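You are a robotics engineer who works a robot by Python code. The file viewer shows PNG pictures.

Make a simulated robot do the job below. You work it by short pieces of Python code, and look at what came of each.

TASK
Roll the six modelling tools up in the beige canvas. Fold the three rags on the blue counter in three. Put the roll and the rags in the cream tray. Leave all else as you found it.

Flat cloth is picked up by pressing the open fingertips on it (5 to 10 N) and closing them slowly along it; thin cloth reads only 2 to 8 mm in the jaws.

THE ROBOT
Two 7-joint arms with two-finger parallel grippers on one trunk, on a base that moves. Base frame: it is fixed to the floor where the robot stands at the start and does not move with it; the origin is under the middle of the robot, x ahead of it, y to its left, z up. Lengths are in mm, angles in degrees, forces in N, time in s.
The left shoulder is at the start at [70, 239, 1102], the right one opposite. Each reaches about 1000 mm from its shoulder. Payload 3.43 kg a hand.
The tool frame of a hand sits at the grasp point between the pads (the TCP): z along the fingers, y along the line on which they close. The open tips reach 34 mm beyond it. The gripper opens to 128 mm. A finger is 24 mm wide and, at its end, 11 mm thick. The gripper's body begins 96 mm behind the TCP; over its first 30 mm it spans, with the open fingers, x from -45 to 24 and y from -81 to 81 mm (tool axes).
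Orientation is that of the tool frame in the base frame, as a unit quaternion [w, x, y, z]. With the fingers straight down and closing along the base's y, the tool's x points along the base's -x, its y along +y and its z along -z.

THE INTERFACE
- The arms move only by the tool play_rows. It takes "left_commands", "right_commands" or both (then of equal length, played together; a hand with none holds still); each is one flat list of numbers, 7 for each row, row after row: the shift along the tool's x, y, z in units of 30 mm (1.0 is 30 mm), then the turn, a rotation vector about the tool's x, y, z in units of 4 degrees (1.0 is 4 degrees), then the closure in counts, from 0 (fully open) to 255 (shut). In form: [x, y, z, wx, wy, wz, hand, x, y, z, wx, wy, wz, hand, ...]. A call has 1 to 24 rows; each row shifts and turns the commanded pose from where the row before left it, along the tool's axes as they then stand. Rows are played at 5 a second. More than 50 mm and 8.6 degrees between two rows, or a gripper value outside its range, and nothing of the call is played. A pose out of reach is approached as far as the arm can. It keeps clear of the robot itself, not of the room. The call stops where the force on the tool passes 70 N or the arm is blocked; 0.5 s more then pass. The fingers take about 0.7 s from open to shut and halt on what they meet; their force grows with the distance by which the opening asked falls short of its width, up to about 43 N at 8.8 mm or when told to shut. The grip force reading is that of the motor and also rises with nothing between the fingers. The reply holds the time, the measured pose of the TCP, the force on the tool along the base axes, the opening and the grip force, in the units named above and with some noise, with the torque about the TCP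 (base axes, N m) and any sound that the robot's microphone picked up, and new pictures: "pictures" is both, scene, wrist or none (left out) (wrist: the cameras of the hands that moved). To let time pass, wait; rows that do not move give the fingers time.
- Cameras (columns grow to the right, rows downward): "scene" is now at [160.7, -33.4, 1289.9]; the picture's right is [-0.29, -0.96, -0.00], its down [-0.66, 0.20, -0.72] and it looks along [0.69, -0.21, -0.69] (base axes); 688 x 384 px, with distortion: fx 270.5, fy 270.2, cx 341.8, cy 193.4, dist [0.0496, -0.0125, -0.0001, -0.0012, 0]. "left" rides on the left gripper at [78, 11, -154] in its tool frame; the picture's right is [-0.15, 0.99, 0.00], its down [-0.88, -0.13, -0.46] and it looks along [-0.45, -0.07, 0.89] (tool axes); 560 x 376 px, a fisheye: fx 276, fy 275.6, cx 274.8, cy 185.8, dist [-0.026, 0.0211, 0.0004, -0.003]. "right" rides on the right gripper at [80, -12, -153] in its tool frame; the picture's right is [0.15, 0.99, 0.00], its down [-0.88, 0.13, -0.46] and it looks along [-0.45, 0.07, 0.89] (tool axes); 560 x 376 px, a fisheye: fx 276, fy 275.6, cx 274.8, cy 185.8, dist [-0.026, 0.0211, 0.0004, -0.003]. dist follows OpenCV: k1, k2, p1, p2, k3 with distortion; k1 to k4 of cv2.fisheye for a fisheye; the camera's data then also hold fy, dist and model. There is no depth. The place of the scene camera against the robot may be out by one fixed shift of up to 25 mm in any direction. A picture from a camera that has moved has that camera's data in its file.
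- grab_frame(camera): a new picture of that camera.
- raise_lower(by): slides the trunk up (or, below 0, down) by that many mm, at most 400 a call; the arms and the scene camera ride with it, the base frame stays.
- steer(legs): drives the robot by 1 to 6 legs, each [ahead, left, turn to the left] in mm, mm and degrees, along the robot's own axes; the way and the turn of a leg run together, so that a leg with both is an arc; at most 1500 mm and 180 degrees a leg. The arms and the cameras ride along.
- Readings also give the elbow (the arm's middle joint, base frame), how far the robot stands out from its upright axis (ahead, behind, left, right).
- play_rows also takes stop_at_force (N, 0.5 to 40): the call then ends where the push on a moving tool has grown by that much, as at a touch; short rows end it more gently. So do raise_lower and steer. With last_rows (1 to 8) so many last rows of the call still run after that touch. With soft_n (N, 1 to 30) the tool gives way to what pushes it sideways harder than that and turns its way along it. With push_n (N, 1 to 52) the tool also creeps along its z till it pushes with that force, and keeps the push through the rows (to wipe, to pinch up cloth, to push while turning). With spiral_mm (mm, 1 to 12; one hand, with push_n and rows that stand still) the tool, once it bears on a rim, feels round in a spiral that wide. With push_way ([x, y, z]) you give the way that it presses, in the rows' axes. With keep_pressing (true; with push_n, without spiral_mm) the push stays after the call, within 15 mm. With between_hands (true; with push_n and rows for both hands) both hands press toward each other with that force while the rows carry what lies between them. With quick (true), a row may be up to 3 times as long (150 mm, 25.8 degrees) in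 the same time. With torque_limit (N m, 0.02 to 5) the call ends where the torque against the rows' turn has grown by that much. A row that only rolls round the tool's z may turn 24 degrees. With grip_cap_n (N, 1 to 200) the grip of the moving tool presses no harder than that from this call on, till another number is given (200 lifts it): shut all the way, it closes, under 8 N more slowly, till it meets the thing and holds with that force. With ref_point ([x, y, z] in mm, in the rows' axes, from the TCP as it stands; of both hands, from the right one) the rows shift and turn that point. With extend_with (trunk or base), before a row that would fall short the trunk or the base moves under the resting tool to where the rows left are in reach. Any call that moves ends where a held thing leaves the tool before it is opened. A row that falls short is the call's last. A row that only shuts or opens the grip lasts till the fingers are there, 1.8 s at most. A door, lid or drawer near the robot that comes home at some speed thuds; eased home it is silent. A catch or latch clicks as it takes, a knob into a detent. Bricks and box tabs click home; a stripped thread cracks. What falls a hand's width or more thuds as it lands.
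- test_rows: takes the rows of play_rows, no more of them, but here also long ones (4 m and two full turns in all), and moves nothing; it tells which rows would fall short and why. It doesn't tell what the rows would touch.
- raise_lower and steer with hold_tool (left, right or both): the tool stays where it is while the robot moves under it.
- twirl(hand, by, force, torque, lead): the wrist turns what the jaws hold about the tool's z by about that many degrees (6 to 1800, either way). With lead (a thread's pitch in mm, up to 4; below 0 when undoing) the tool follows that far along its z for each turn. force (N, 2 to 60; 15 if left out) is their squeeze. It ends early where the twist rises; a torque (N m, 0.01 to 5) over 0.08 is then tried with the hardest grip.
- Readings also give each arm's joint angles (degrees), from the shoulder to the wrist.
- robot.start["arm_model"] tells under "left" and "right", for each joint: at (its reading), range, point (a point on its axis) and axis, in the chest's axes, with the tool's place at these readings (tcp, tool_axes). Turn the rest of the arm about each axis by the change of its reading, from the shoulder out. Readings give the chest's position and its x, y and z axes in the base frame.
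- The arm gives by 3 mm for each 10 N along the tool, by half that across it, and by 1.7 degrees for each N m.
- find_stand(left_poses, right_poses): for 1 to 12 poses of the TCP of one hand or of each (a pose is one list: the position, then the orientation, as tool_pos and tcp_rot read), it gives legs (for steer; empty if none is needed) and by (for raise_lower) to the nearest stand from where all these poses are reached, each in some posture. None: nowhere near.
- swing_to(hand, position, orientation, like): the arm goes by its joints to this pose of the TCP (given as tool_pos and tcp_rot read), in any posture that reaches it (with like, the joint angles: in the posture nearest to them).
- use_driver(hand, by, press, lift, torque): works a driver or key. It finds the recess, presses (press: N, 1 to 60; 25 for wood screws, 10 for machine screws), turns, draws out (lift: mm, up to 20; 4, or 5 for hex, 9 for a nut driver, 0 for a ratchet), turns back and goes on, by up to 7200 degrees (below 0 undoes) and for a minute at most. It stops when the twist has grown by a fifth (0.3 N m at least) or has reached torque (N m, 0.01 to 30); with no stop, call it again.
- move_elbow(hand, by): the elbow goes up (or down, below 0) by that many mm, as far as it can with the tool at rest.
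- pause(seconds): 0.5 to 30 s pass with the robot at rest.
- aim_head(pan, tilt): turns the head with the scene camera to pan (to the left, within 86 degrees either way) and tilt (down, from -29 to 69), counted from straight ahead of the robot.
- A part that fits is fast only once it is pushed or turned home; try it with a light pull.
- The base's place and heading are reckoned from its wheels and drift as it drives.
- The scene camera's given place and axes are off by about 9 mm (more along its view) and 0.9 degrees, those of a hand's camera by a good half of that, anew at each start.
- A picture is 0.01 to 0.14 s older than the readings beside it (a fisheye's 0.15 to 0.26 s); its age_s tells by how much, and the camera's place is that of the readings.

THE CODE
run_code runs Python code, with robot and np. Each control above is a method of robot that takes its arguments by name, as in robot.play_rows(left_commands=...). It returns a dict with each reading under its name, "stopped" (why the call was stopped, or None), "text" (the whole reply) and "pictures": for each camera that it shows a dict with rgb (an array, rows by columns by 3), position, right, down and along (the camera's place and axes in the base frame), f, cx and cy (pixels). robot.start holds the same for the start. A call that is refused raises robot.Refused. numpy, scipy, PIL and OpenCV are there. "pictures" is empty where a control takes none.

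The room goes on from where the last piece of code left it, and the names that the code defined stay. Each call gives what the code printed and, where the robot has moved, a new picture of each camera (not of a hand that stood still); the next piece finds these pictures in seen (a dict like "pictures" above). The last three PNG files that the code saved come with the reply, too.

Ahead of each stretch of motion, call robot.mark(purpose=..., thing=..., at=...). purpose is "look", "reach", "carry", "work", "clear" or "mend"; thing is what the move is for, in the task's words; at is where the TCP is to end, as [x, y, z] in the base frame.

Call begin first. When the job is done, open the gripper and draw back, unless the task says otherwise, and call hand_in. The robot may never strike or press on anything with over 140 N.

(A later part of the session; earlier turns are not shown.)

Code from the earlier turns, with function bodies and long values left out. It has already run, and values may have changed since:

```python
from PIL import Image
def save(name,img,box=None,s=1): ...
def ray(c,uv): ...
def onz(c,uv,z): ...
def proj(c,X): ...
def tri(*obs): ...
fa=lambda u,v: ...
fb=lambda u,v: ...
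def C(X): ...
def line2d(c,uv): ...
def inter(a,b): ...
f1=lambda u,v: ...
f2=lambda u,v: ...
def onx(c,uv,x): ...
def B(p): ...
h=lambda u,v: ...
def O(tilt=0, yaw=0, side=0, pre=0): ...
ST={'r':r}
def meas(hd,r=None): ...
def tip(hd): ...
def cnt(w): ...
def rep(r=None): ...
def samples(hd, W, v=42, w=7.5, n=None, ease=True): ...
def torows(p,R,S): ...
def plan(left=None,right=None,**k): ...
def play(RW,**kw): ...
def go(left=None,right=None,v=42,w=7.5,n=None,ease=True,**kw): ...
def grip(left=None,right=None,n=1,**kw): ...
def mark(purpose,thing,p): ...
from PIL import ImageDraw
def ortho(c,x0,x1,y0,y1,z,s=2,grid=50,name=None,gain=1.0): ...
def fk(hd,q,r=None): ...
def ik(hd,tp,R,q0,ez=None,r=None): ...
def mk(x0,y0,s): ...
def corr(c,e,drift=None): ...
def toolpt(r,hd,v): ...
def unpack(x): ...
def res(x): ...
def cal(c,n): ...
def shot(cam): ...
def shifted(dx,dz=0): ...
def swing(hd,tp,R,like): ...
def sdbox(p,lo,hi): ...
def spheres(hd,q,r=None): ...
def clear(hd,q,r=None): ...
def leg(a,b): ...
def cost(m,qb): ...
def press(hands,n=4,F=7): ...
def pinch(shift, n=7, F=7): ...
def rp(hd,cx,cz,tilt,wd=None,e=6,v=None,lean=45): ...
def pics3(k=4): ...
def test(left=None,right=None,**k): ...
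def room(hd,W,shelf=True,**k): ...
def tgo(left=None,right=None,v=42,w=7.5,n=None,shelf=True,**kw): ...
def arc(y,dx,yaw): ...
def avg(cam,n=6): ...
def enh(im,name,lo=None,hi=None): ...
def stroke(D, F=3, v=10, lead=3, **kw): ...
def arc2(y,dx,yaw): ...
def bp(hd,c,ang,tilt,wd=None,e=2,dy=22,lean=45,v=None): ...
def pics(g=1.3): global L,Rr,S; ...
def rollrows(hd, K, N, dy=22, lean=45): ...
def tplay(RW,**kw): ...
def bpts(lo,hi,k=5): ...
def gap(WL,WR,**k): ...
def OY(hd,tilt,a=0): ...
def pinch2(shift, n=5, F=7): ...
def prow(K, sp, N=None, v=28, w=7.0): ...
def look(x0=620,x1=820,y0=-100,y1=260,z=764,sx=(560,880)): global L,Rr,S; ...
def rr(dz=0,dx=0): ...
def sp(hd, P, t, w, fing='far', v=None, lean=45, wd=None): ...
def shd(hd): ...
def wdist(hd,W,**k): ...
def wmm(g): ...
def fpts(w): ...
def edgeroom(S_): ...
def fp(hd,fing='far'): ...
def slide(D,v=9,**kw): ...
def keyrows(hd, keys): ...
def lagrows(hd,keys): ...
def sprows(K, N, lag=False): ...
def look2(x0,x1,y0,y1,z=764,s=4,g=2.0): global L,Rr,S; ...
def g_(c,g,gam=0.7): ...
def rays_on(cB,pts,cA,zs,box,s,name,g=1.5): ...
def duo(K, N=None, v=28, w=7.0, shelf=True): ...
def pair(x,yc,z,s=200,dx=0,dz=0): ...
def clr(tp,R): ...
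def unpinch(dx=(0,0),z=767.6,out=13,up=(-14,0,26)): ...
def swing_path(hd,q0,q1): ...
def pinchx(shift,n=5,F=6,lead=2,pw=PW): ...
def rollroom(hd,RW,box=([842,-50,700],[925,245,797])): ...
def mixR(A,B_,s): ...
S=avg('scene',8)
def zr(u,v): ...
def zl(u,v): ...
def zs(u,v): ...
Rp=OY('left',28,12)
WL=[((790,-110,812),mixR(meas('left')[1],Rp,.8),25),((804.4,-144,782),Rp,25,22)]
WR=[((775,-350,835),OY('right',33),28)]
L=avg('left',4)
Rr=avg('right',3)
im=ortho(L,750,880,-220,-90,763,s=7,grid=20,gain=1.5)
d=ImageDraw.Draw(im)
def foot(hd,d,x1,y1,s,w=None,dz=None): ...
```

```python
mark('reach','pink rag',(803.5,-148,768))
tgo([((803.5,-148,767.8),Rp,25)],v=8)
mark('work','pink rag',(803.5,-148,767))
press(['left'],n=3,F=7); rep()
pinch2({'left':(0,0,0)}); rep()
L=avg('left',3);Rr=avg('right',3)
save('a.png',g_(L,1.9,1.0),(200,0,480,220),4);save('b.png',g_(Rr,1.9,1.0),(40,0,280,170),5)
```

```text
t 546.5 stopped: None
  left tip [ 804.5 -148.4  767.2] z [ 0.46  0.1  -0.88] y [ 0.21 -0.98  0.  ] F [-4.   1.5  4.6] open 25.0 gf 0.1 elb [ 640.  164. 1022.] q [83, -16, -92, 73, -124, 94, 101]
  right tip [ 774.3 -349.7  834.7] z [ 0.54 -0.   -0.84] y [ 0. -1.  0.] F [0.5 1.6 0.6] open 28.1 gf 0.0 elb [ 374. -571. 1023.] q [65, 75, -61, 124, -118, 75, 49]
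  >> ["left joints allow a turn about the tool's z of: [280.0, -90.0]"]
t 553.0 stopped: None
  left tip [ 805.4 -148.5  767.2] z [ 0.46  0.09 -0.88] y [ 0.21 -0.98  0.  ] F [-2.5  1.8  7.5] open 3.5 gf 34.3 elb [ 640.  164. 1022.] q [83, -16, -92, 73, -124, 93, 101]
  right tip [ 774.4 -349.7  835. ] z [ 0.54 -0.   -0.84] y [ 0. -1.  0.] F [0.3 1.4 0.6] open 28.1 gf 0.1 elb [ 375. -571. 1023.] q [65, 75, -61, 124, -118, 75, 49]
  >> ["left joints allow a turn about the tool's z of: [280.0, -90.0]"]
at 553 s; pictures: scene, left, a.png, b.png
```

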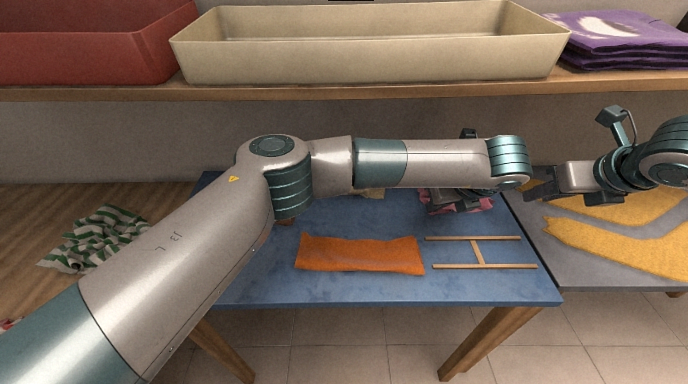

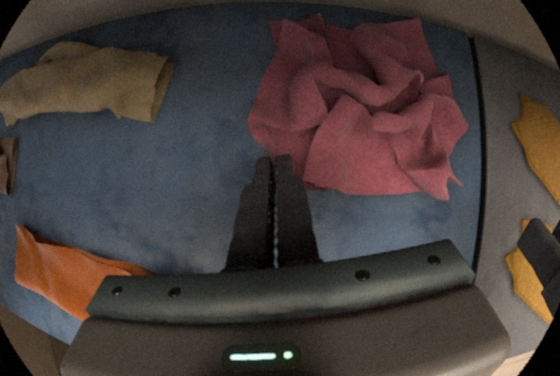

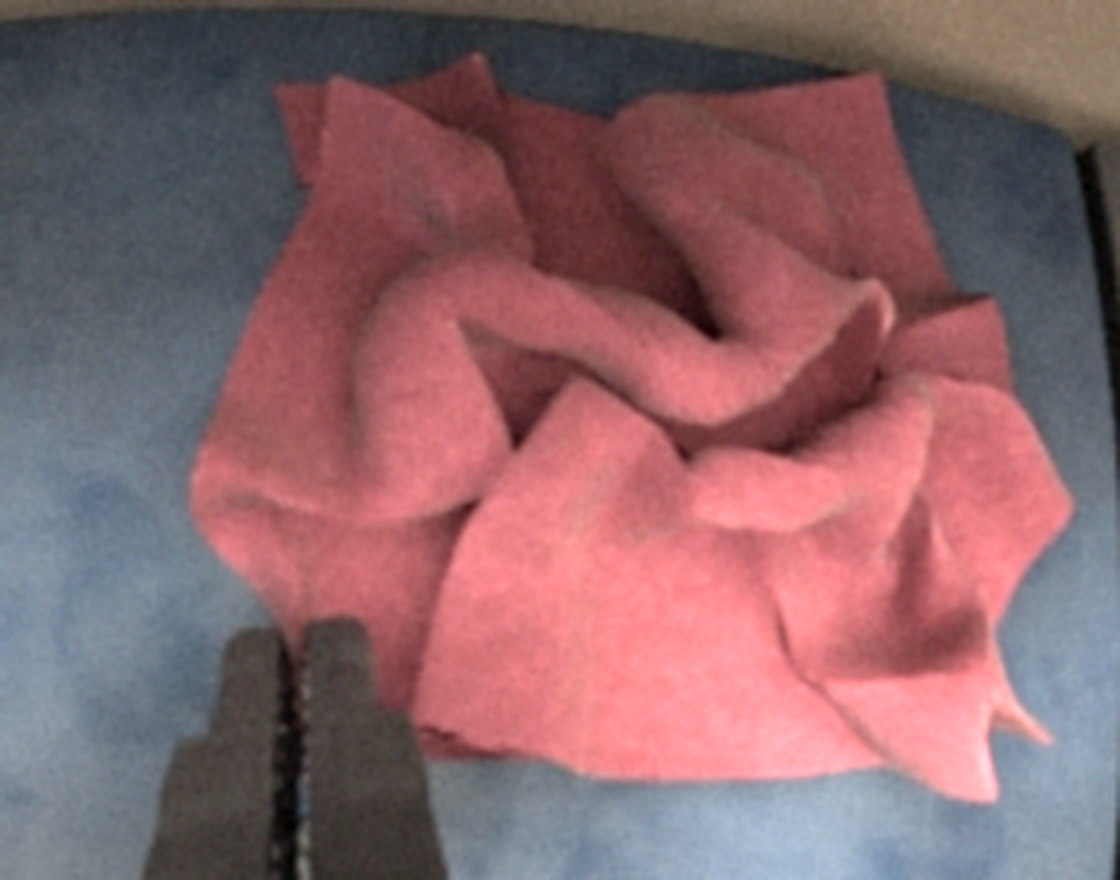

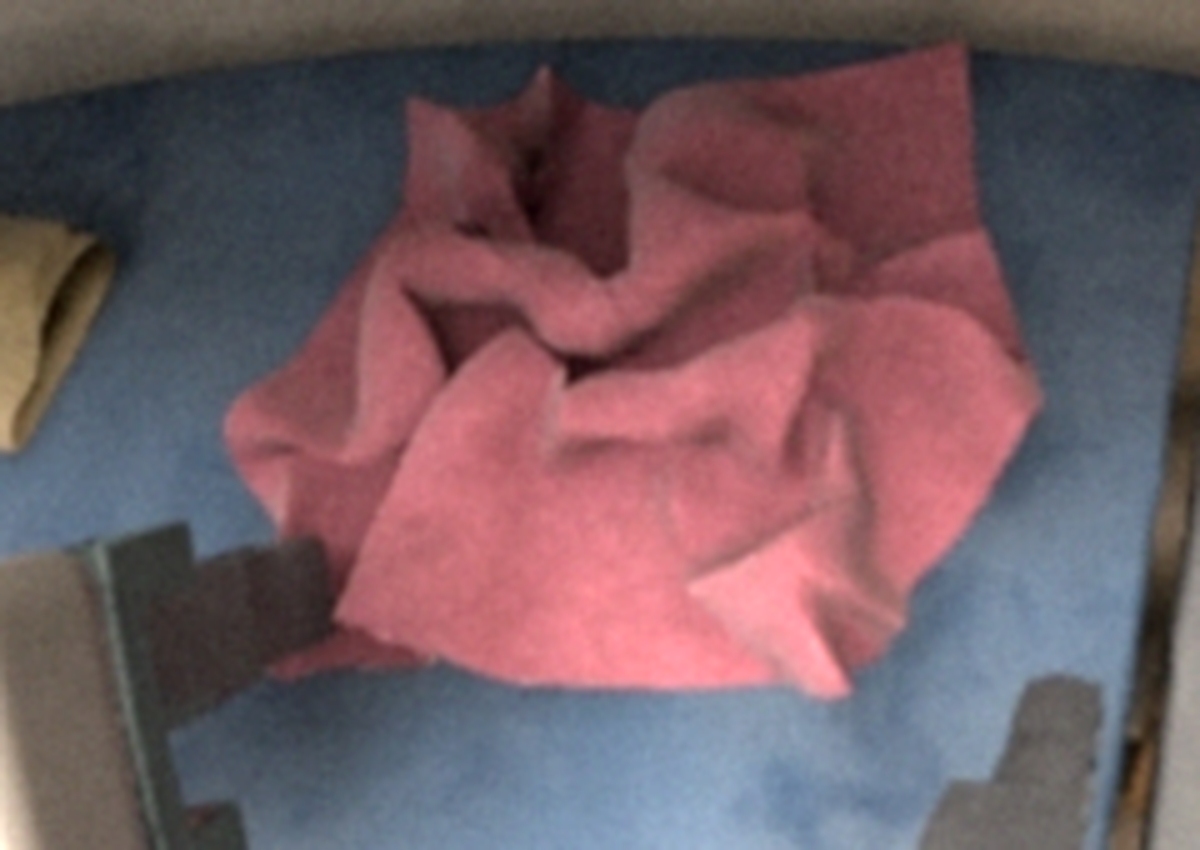

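```python
WL=[((798,-130,783),OY('left',29,9),None,16),((785,-18,786),OY('left',29,0),None,24)]
WR=[((762,-285,825),OY('right',31),28)]
print(room('left',WL),room('right',WR),gap(WL,WR))
mark('work','pink rag',(785,-18,786))
tgo(WL,WR); rep()
L=avg('left',4);Rr=avg('right',5)
enh(ortho(Rr,740,970,-340,-20,766,s=4,grid=20,gain=1.5),'a.png');enh(ortho(L,740,970,-340,-20,766,s=4,grid=20,gain=1.5),'b.png')
```

```text
[ 32. 140.  95.] [ 24. 192. 141.] 20
t 555.1 stopped: None
  left tip [785.2 -17.2 783.1] z [ 0.48  0.   -0.88] y [ 0. -1. -0.] F [-1.3 -0.2 -0.5] open 3.5 gf 34.6 elb [ 668.  322. 1032.] q [85, 6, -92, 104, -124, 93, 98]
  right tip [ 762.1 -285.5  825.2] z [ 0.52  0.   -0.86] y [ 0. -1. -0.] F [0.4 0.9 0.9] open 28.1 gf 0.0 elb [ 418. -552. 1008.] q [66, 68, -63, 129, -121, 82, 58]
  >> ["left joints allow a turn about the tool's z of: [290.0, -100.0]", "right joints allow a turn about the tool's z of: [120.0, -230.0]"]
at 555 s; pictures: scene, right, left, a.png, b.png
```

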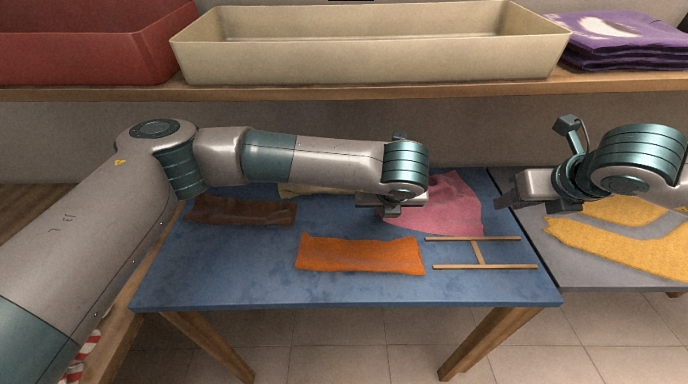

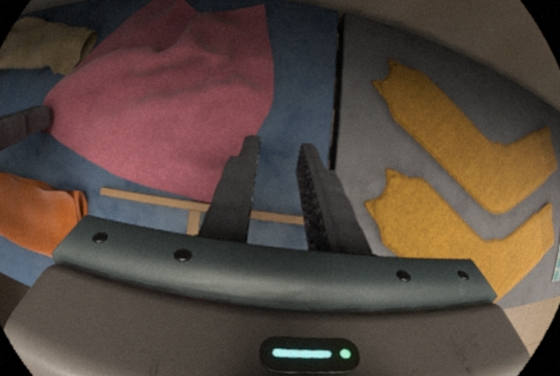

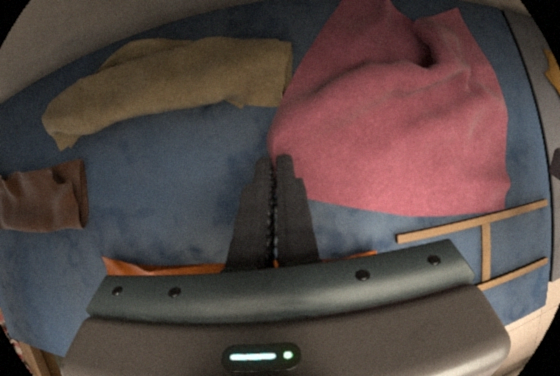

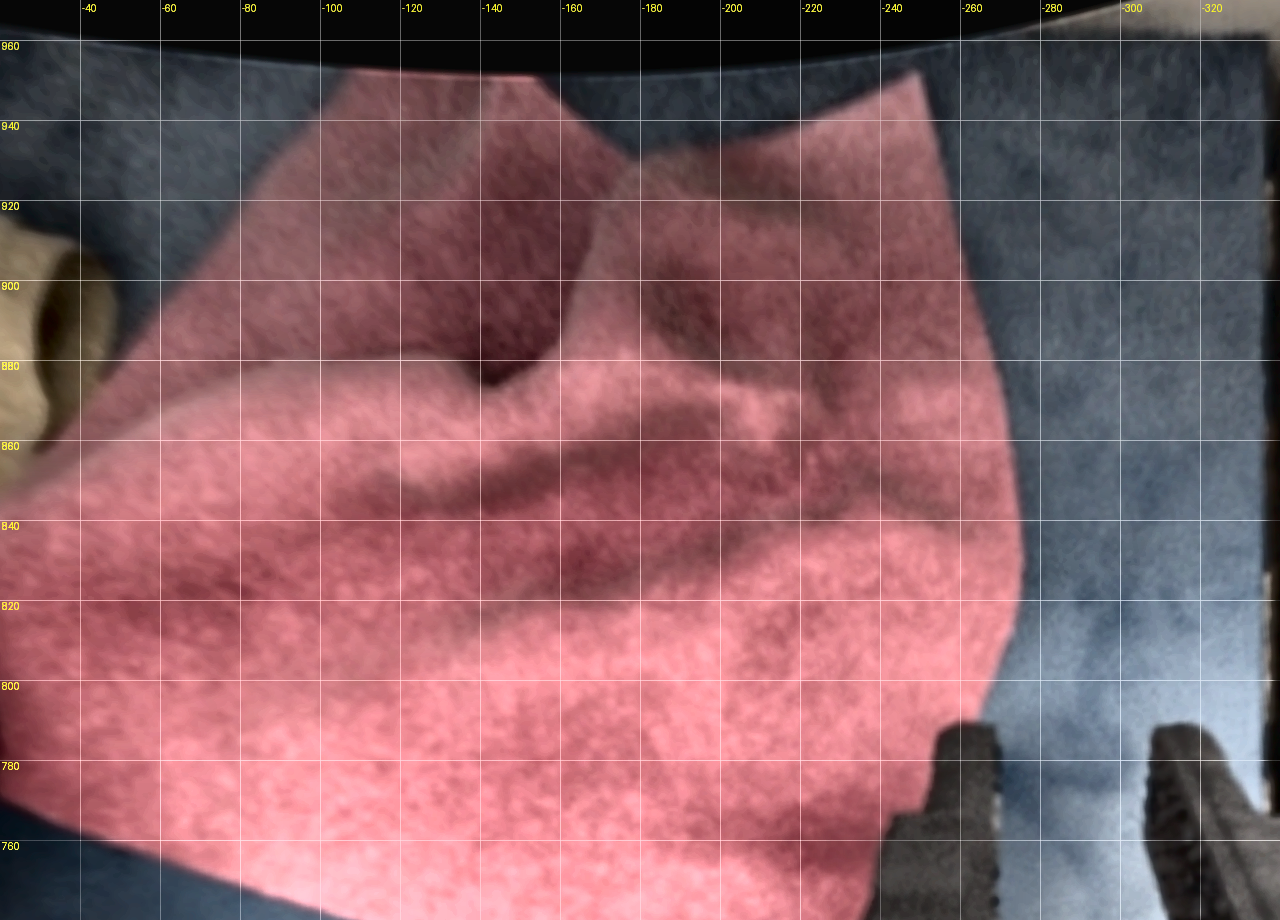

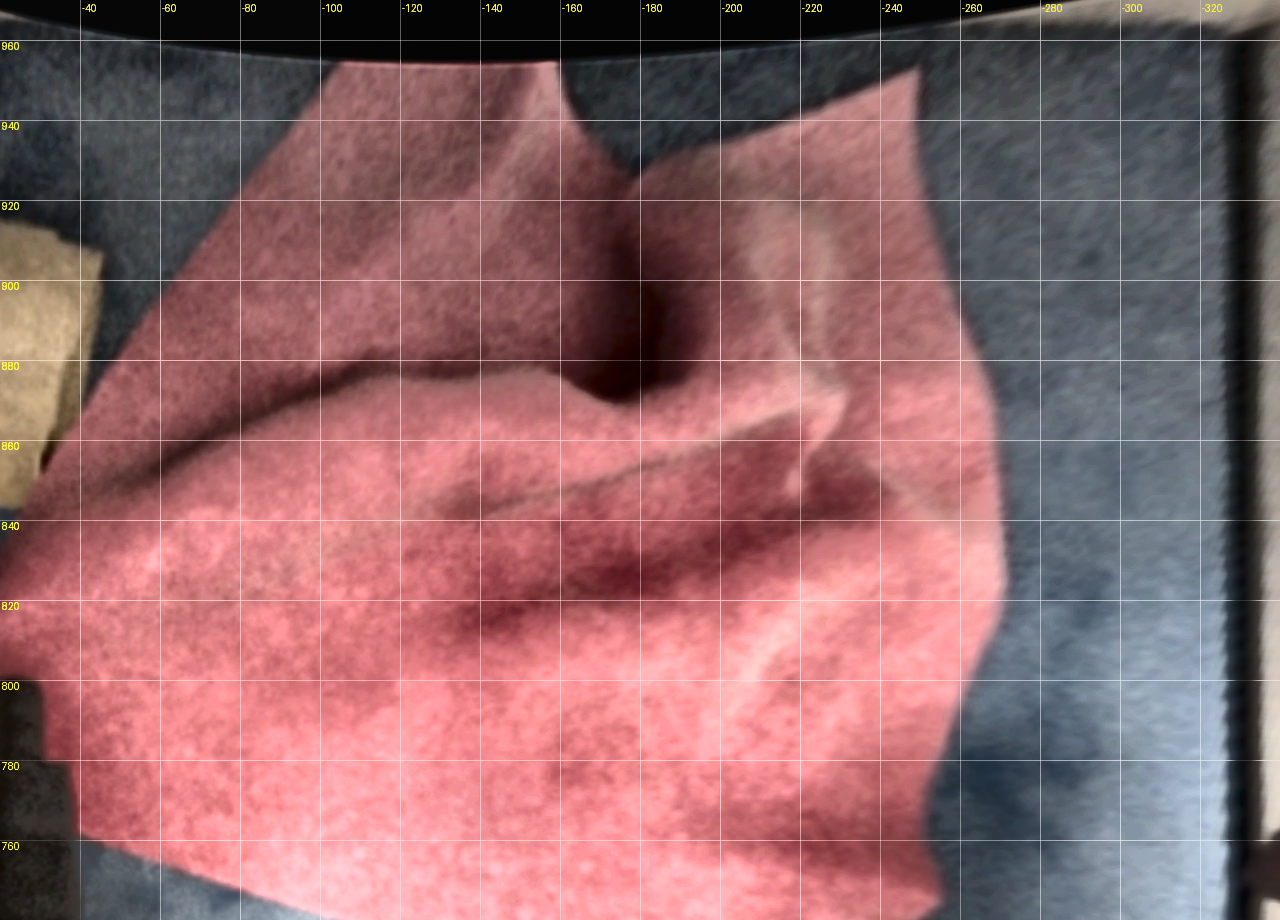

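```python
L=avg('left',6);Rr=avg('right',5);S=avg('scene',8)
enh(ortho(L,670,810,-320,-150,766,s=7,grid=20,gain=1.5),'a.png');enh(ortho(S,670,810,-320,-150,766,s=7,grid=20,gain=1.2),'b.png');save('c.png',g_(L,2.1,1.0),(440,165,540,245),11)
print(C(np.array(L['position'])))
```

```text
[765.8 -31.1 993.5]
at 555 s; pictures: a.png, b.png, c.png
```

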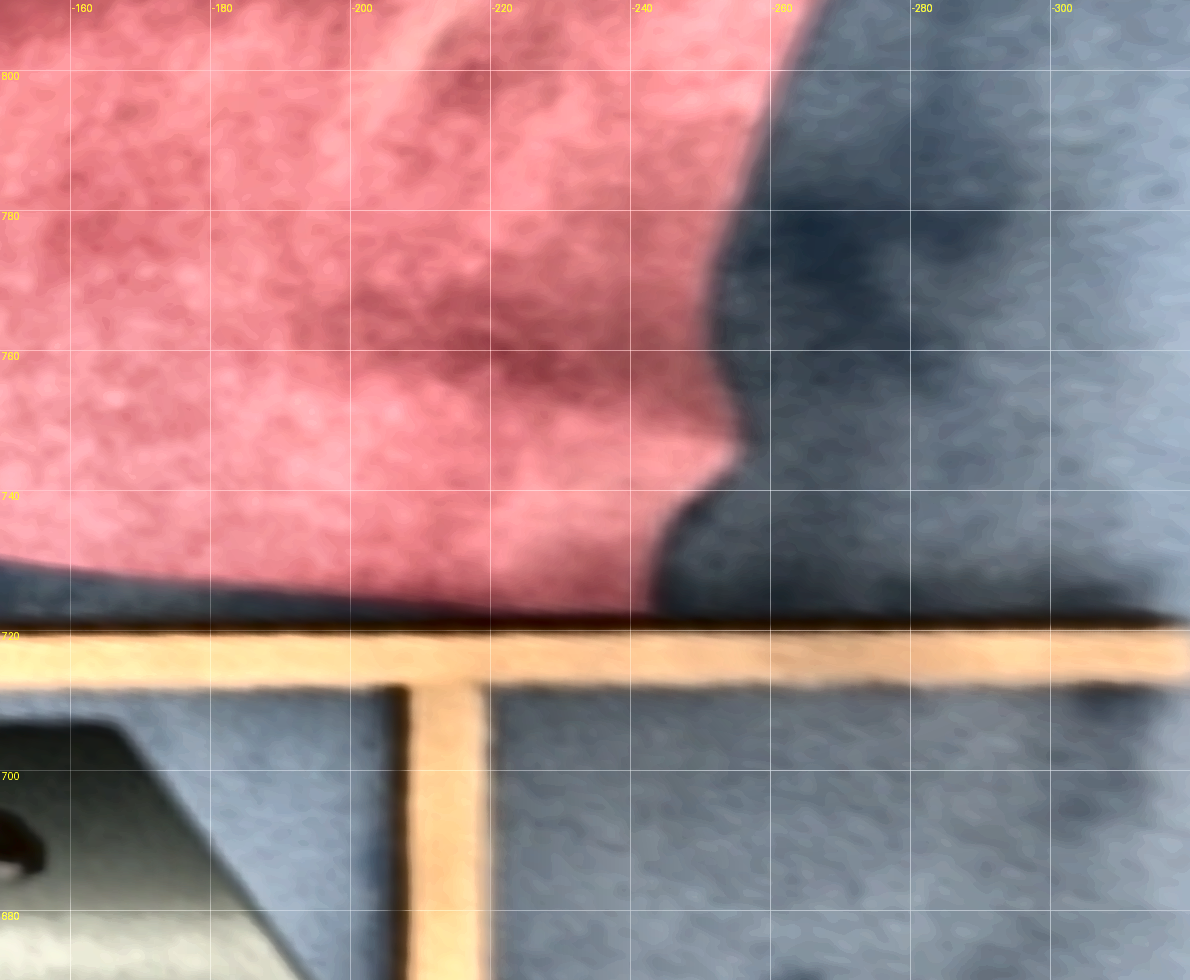

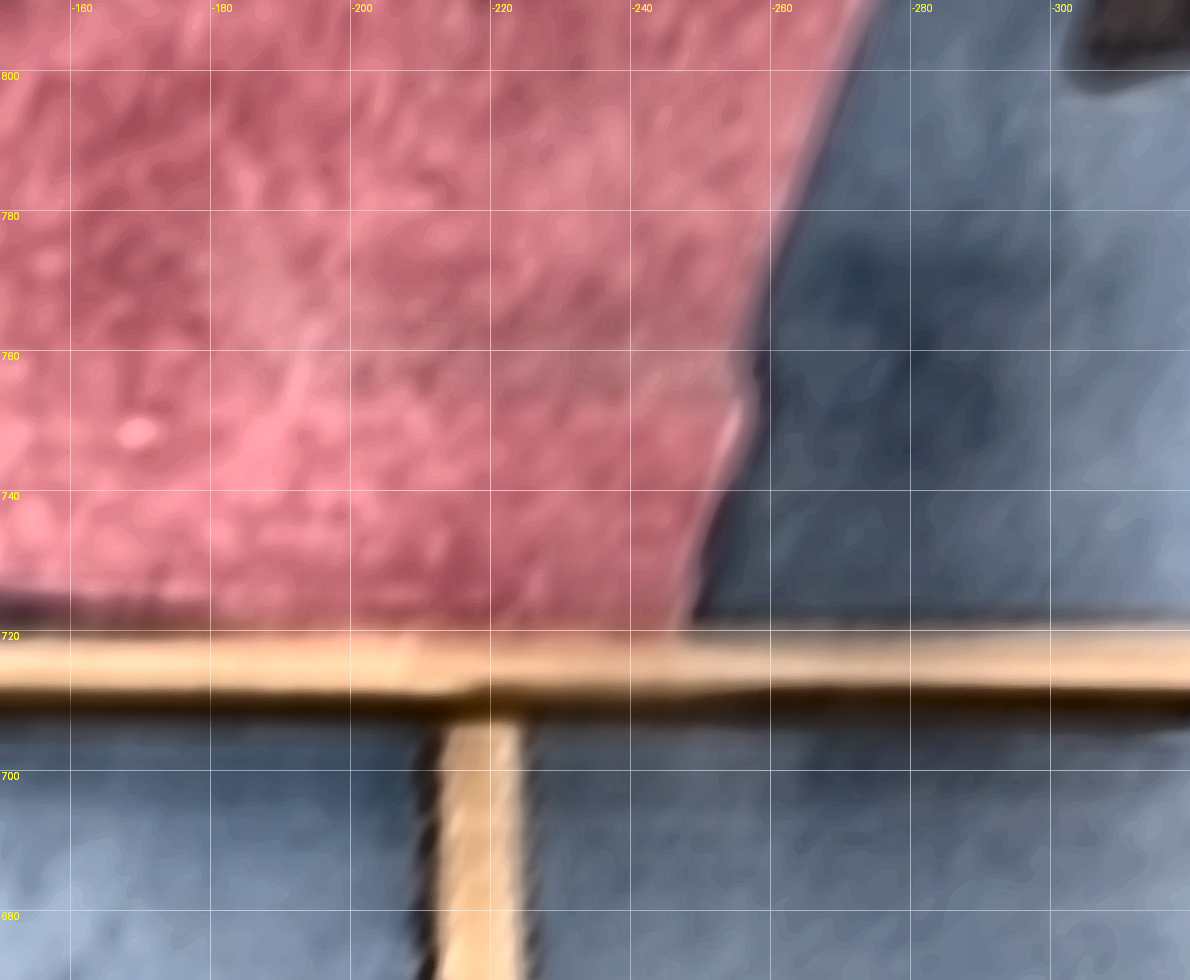

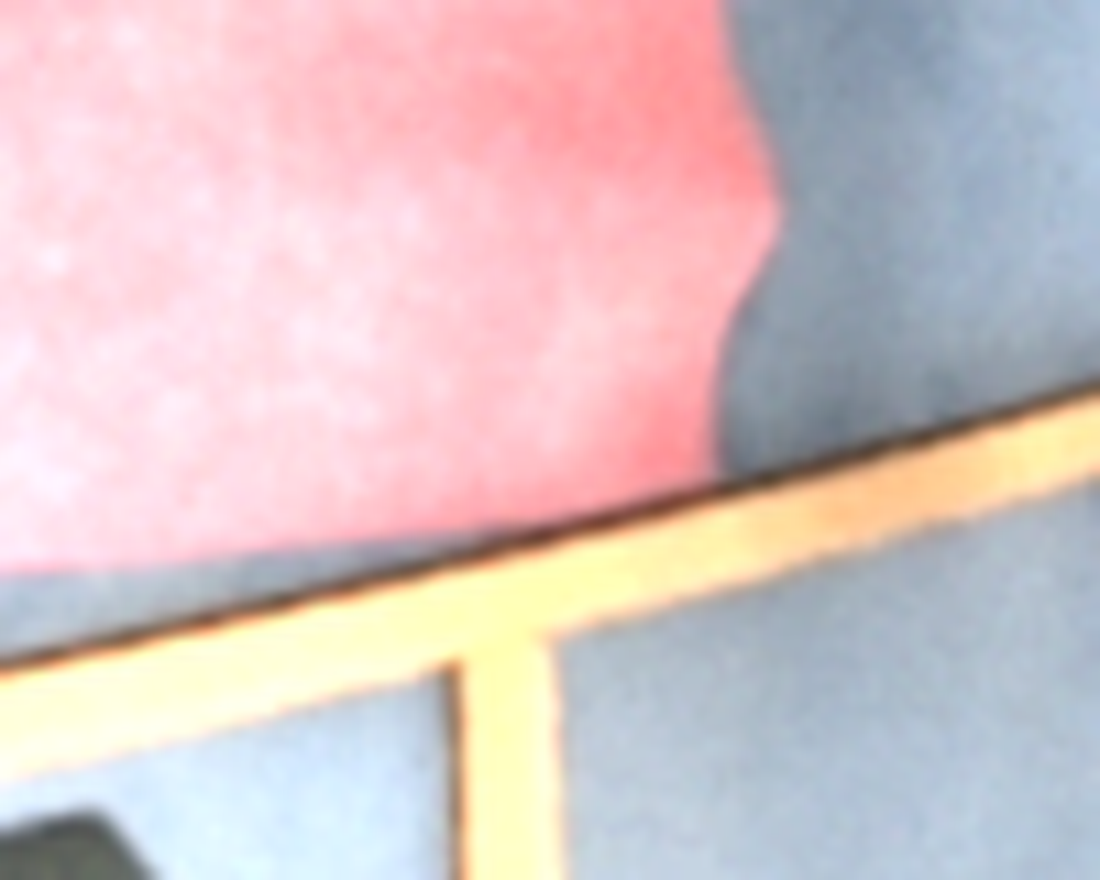

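```python
Rp=OY('right',20,-4)
WR=[((746,-232,800),mixR(meas('right')[1],Rp,.8),28),((741,-225,781),Rp,28,20)]
print(room('right',WR),gap(None,WR))
mark('reach','pink rag',(741,-225,766))
tgo(None,WR,v=30); rep()
Rr=avg('right',5)
im=ortho(Rr,690,800,-290,-170,763,s=8,grid=20,gain=1.5); d=ImageDraw.Draw(im); foot('right',d,800,-170,8); im.save('a.png')
```

```text
[ 23. 178. 116.] 39
t 556.6 stopped: None
  left tip [785.3 -17.1 783. ] z [ 0.48  0.   -0.88] y [ 0. -1. -0.] F [-1.4  0.1 -0.8] open 3.5 gf 34.4 elb [ 668.  322. 1032.] q [85, 6, -92, 104, -124, 93, 98]
  right tip [ 741.1 -224.8  780.8] z [ 0.34 -0.02 -0.94] y [-0.07 -1.    0.  ] F [-0.2  1.1  1.5] open 28.1 gf 0.0 elb [ 484. -508.  978.] q [66, 57, -66, 127, -117, 94, 68]
  >> ["right joints allow a turn about the tool's z of: [110.0, -250.0]"]
at 557 s; pictures: scene, right, a.png
```

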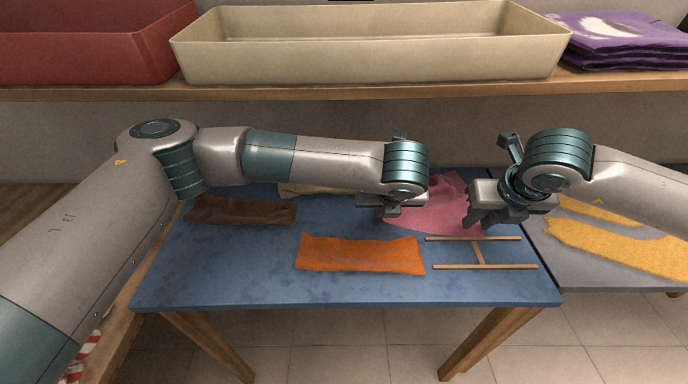

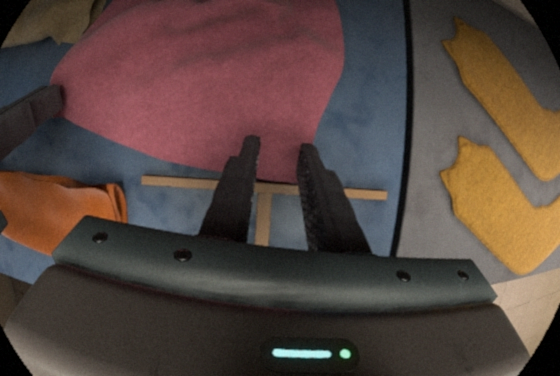

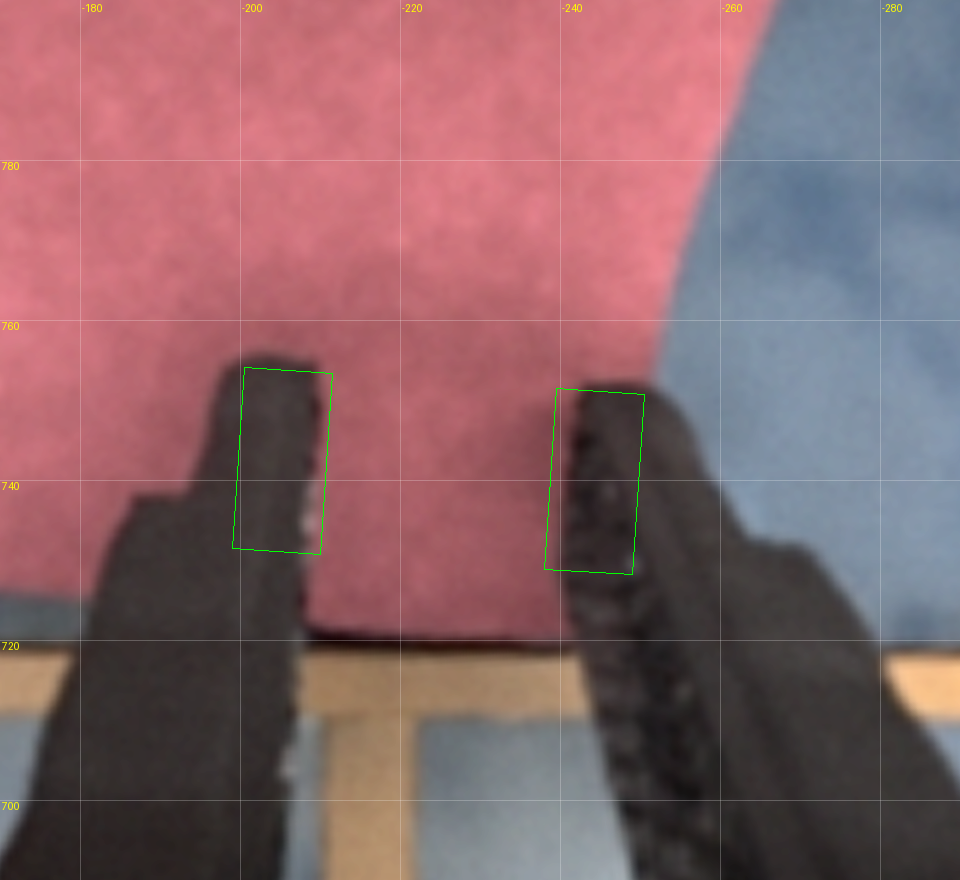

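```python
tgo(None,[((739.5,-224,766.2),Rp,28)],v=8)
mark('work','pink rag',(739.5,-224,766))
press(['right'],n=3,F=7); rep()
pinch2({'right':(0,0,0)}); rep()
L=avg('left',3);Rr=avg('right',3)
save('a.png',g_(L,1.9,1.0),(240,0,560,240),3.6);save('b.png',g_(Rr,1.9,1.0),(40,0,400,240),3.4)
```

```text
t 558.6 stopped: None
  left tip [785.1 -16.9 783.2] z [ 0.48  0.   -0.88] y [ 0. -1. -0.] F [-1.6 -0.  -0.6] open 3.5 gf 34.1 elb [ 668.  322. 1032.] q [85, 6, -92, 104, -124, 93, 98]
  right tip [ 740.1 -223.9  765.3] z [ 0.34 -0.03 -0.94] y [-0.07 -1.    0.  ] F [-1.1  0.7  5.3] open 28.1 gf 0.1 elb [ 480. -508.  970.] q [64, 57, -66, 127, -119, 93, 68]
  >> ["right joints allow a turn about the tool's z of: [120.0, -250.0]"]
t 570.6 stopped: None
  left tip [784.7 -18.3 783.1] z [ 0.48 -0.   -0.88] y [-0. -1.  0.] F [-2.1 -3.  -1.1] open 3.5 gf 34.7 elb [ 668.  322. 1031.] q [85, 6, -92, 104, -124, 93, 98]
  right tip [ 742.1 -222.7  765.4] z [ 0.35 -0.02 -0.94] y [-0.07 -1.   -0.  ] F [2.5 3.2 8.1] open 2.3 gf 19.2 elb [ 481. -507.  969.] q [64, 57, -66, 127, -120, 92, 68]
  >> ["right joints allow a turn about the tool's z of: [120.0, -250.0]"]
at 571 s; pictures: scene, right, a.png, b.png
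```

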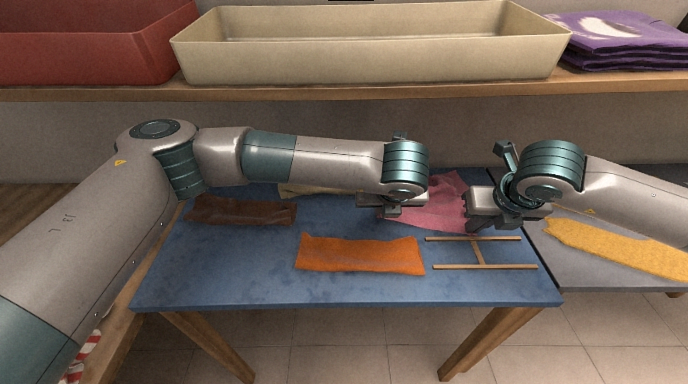

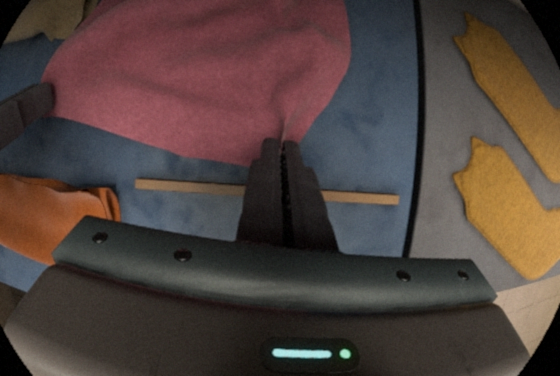

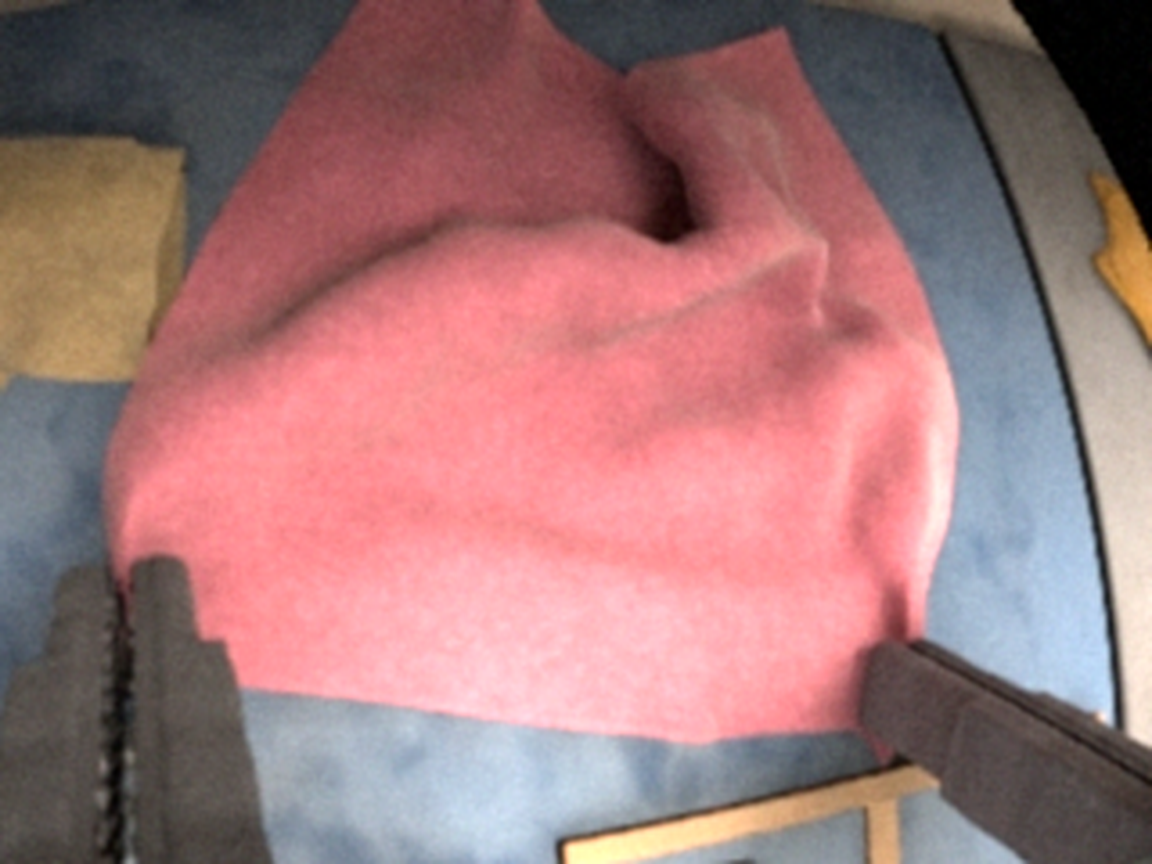

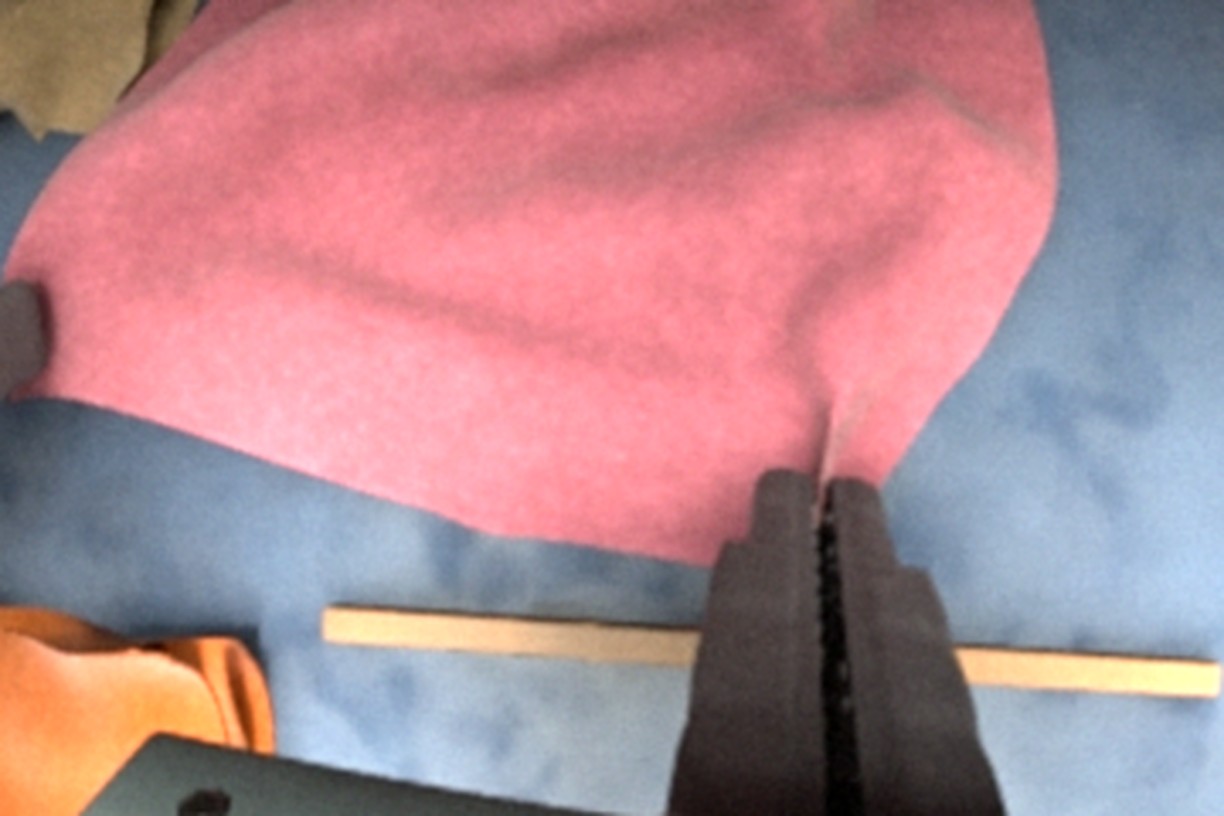

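```python
K=[(*pair(752,-120,830,203,-24,-6),30,26),(*pair(738,-118,930,202,-6,0),33,34),(*pair(728,-108,1015,202,0,0),31,34),(*pair(680,-30,1052,202,0,0),21,36),(*pair(595,160,1052,202,0,0),6,38),(*pair(548,300,1025,202,0,0),-3,30),(*pair(545,320,1000,202,0,0),-4,20)]
RW=duo(K)
mark('carry','pink rag',(545,320,1000))
tplay(RW); rep()
L=avg('left',4);Rr=avg('right',4);S=avg('scene',4)
save('a.png',g_(L,1.5,.9),(200,20,560,260),3.4);save('b.png',g_(Rr,1.5,.9),(0,20,360,260),3.4);save('c.png',g_(S,1.2,.9),(0,150,344,384),3.6)
```

```text
left shelf 13 edge (np.float64(26.2), 123) wrist dist 396
right shelf 29 edge (np.float64(12.8), 119) wrist dist 362
24 rows; gap 37 spacing 202 207
t 576.8 stopped: None
  left tip [544.  421.2 998.6] z [-0.06  0.   -1.  ] y [-0. -1. -0.] F [-0.8 -0.5  0. ] open 3.5 gf 34.4 elb [ 413.  699. 1148.] q [112, 68, -78, 130, -58, 110, 69]
  right tip [547.4 218.5 997.4] z [-0.08 -0.   -1.  ] y [-0. -1.  0.] F [-0.2  1.6  0.8] open 2.3 gf 18.7 elb [ 632. -114. 1239.] q [113, -3, -81, 102, -62, 91, 107]
  >> ["left joints allow a turn about the tool's z of: [240.0, -110.0]", "right joints allow a turn about the tool's z of: [120.0, -280.0]"]
at 578 s; pictures: scene, right, left, a.png, b.png, c.png
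```

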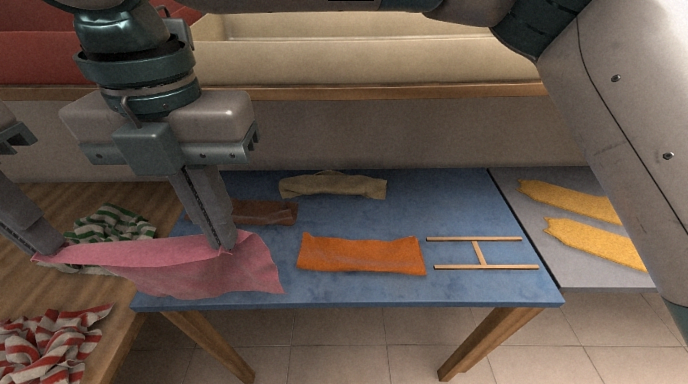

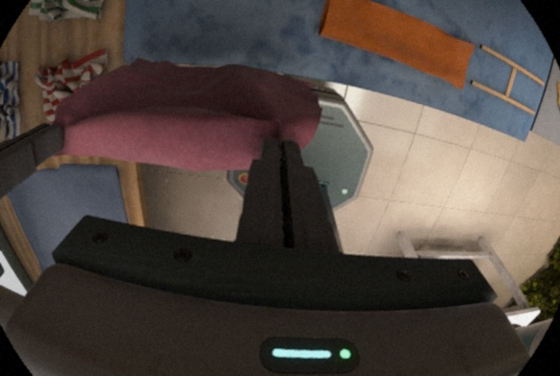

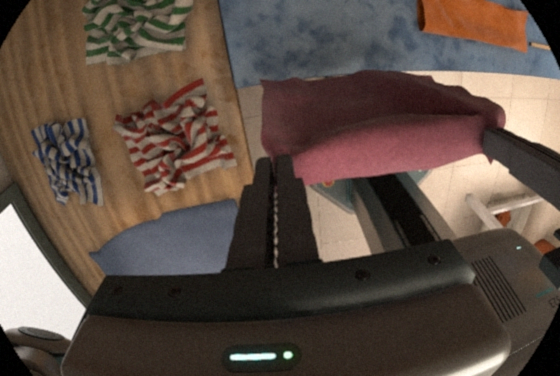

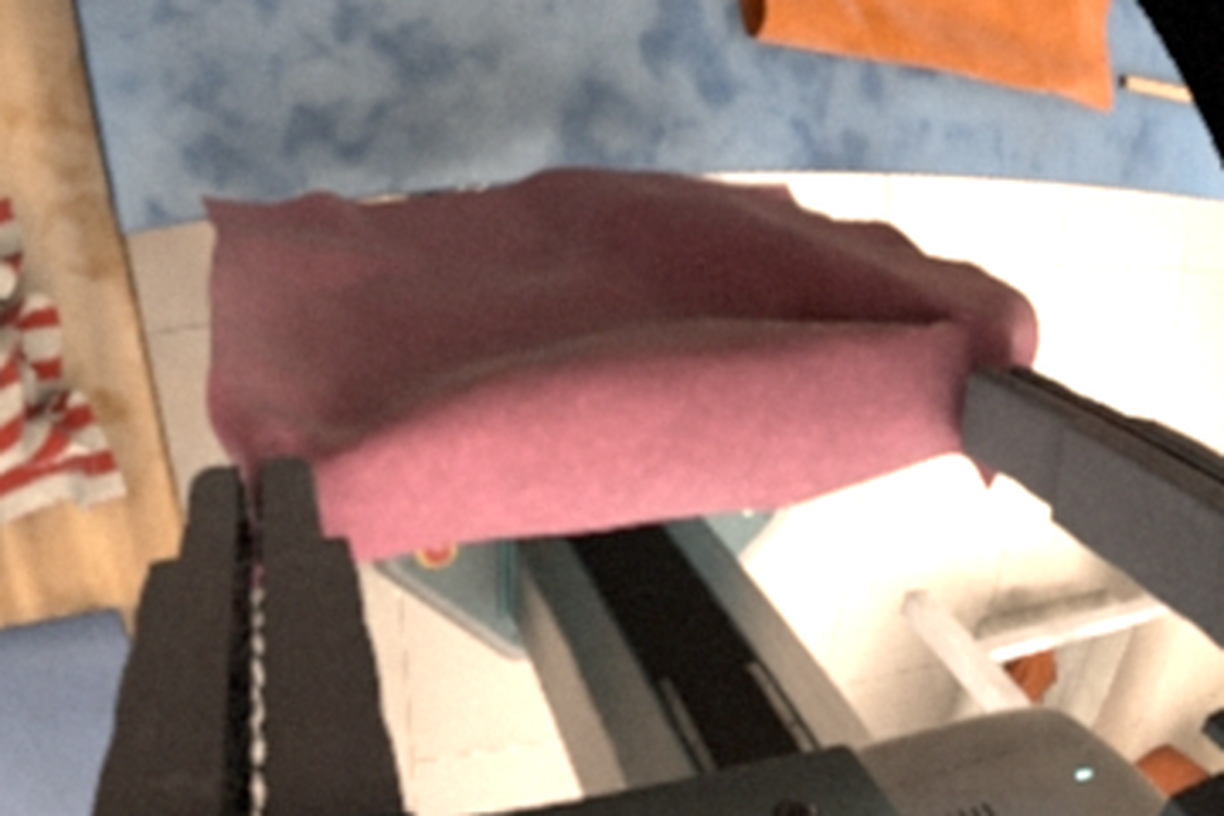

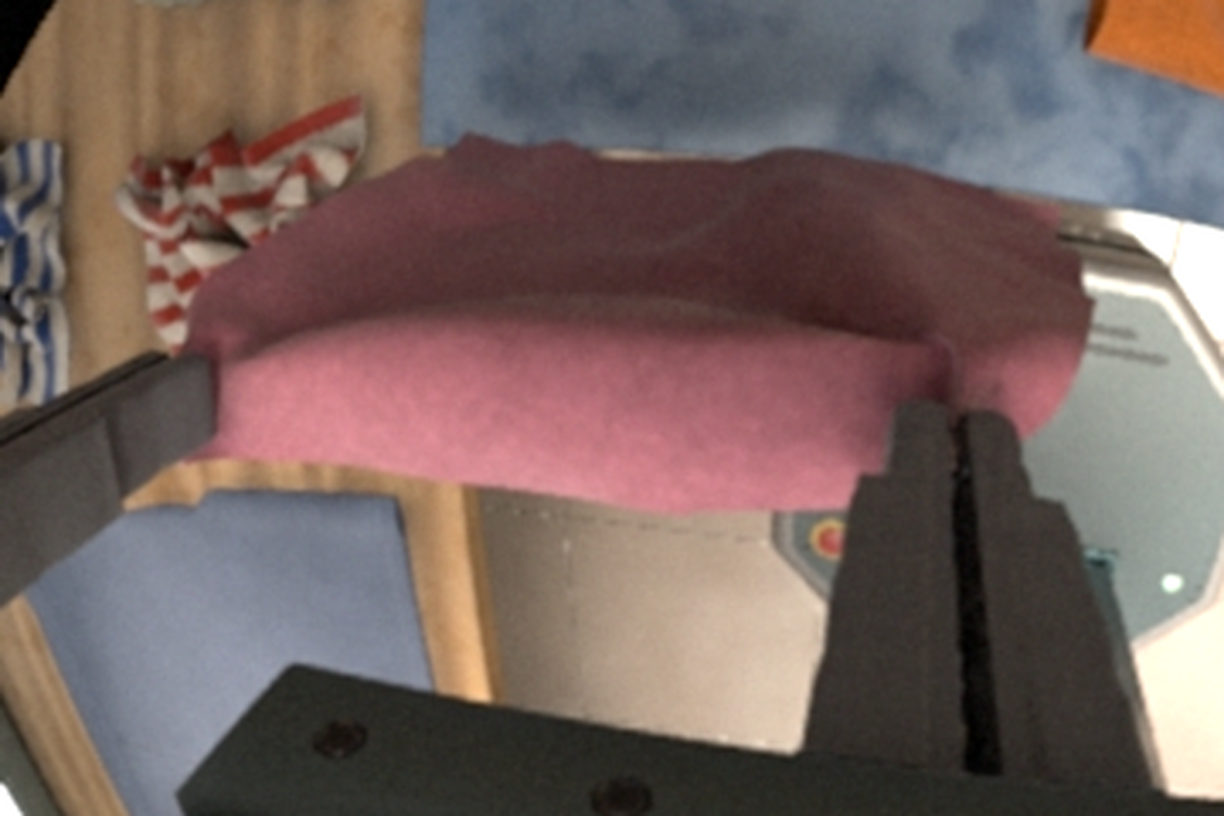

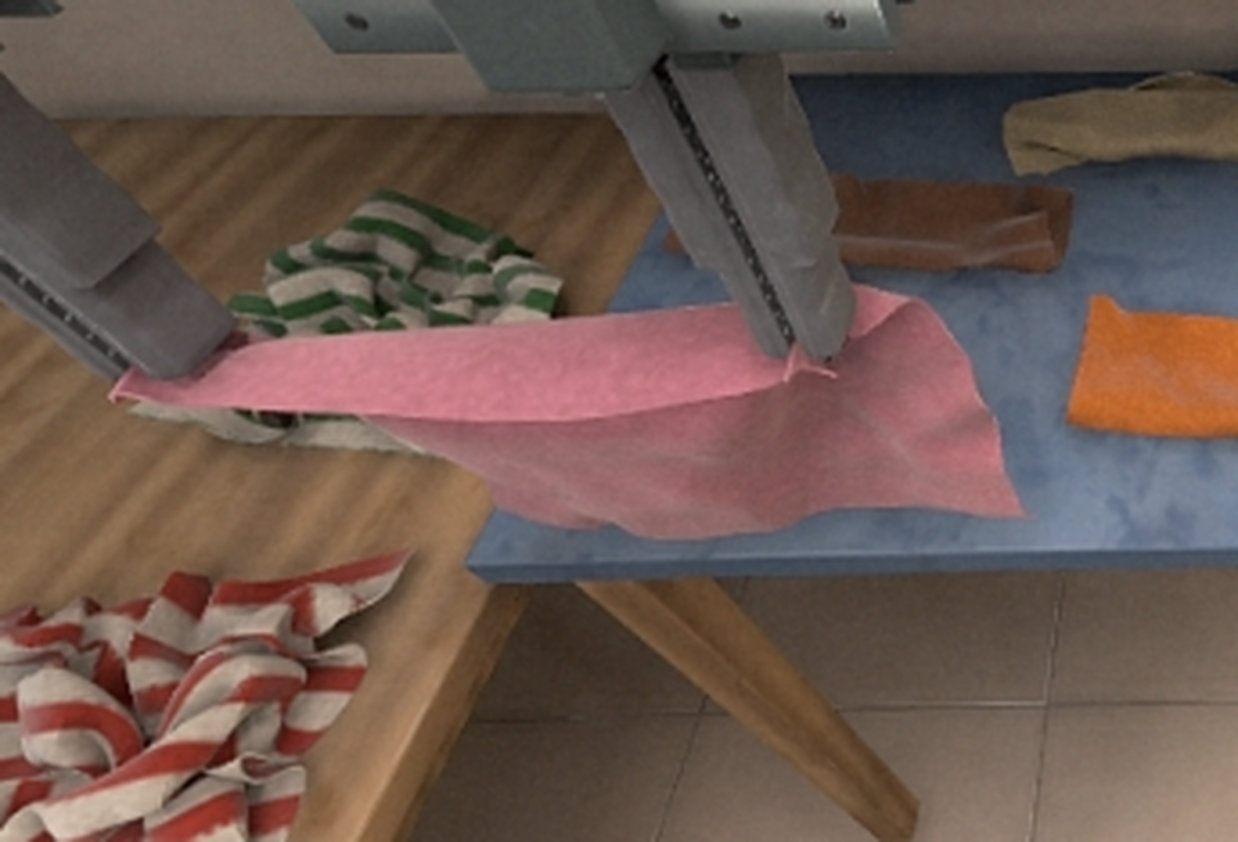

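```python
for obs in [((L,(260,78)),(Rr,(136.5,59.3)),(S,(137.7,290.4))),((L,(431.5,74)),(Rr,(311.5,81)),(S,(285.3,293)))]:
    X,e=tri(*obs); print(C(X).round(1),e)
```

```text
[586.2 436.7 802.2] [4.2, 4.8, 6.7]
[574.6 178.  803.7] [2.5, 0.5, 2.0]
at 578 s; pictures: none, as the robot has not moved
```

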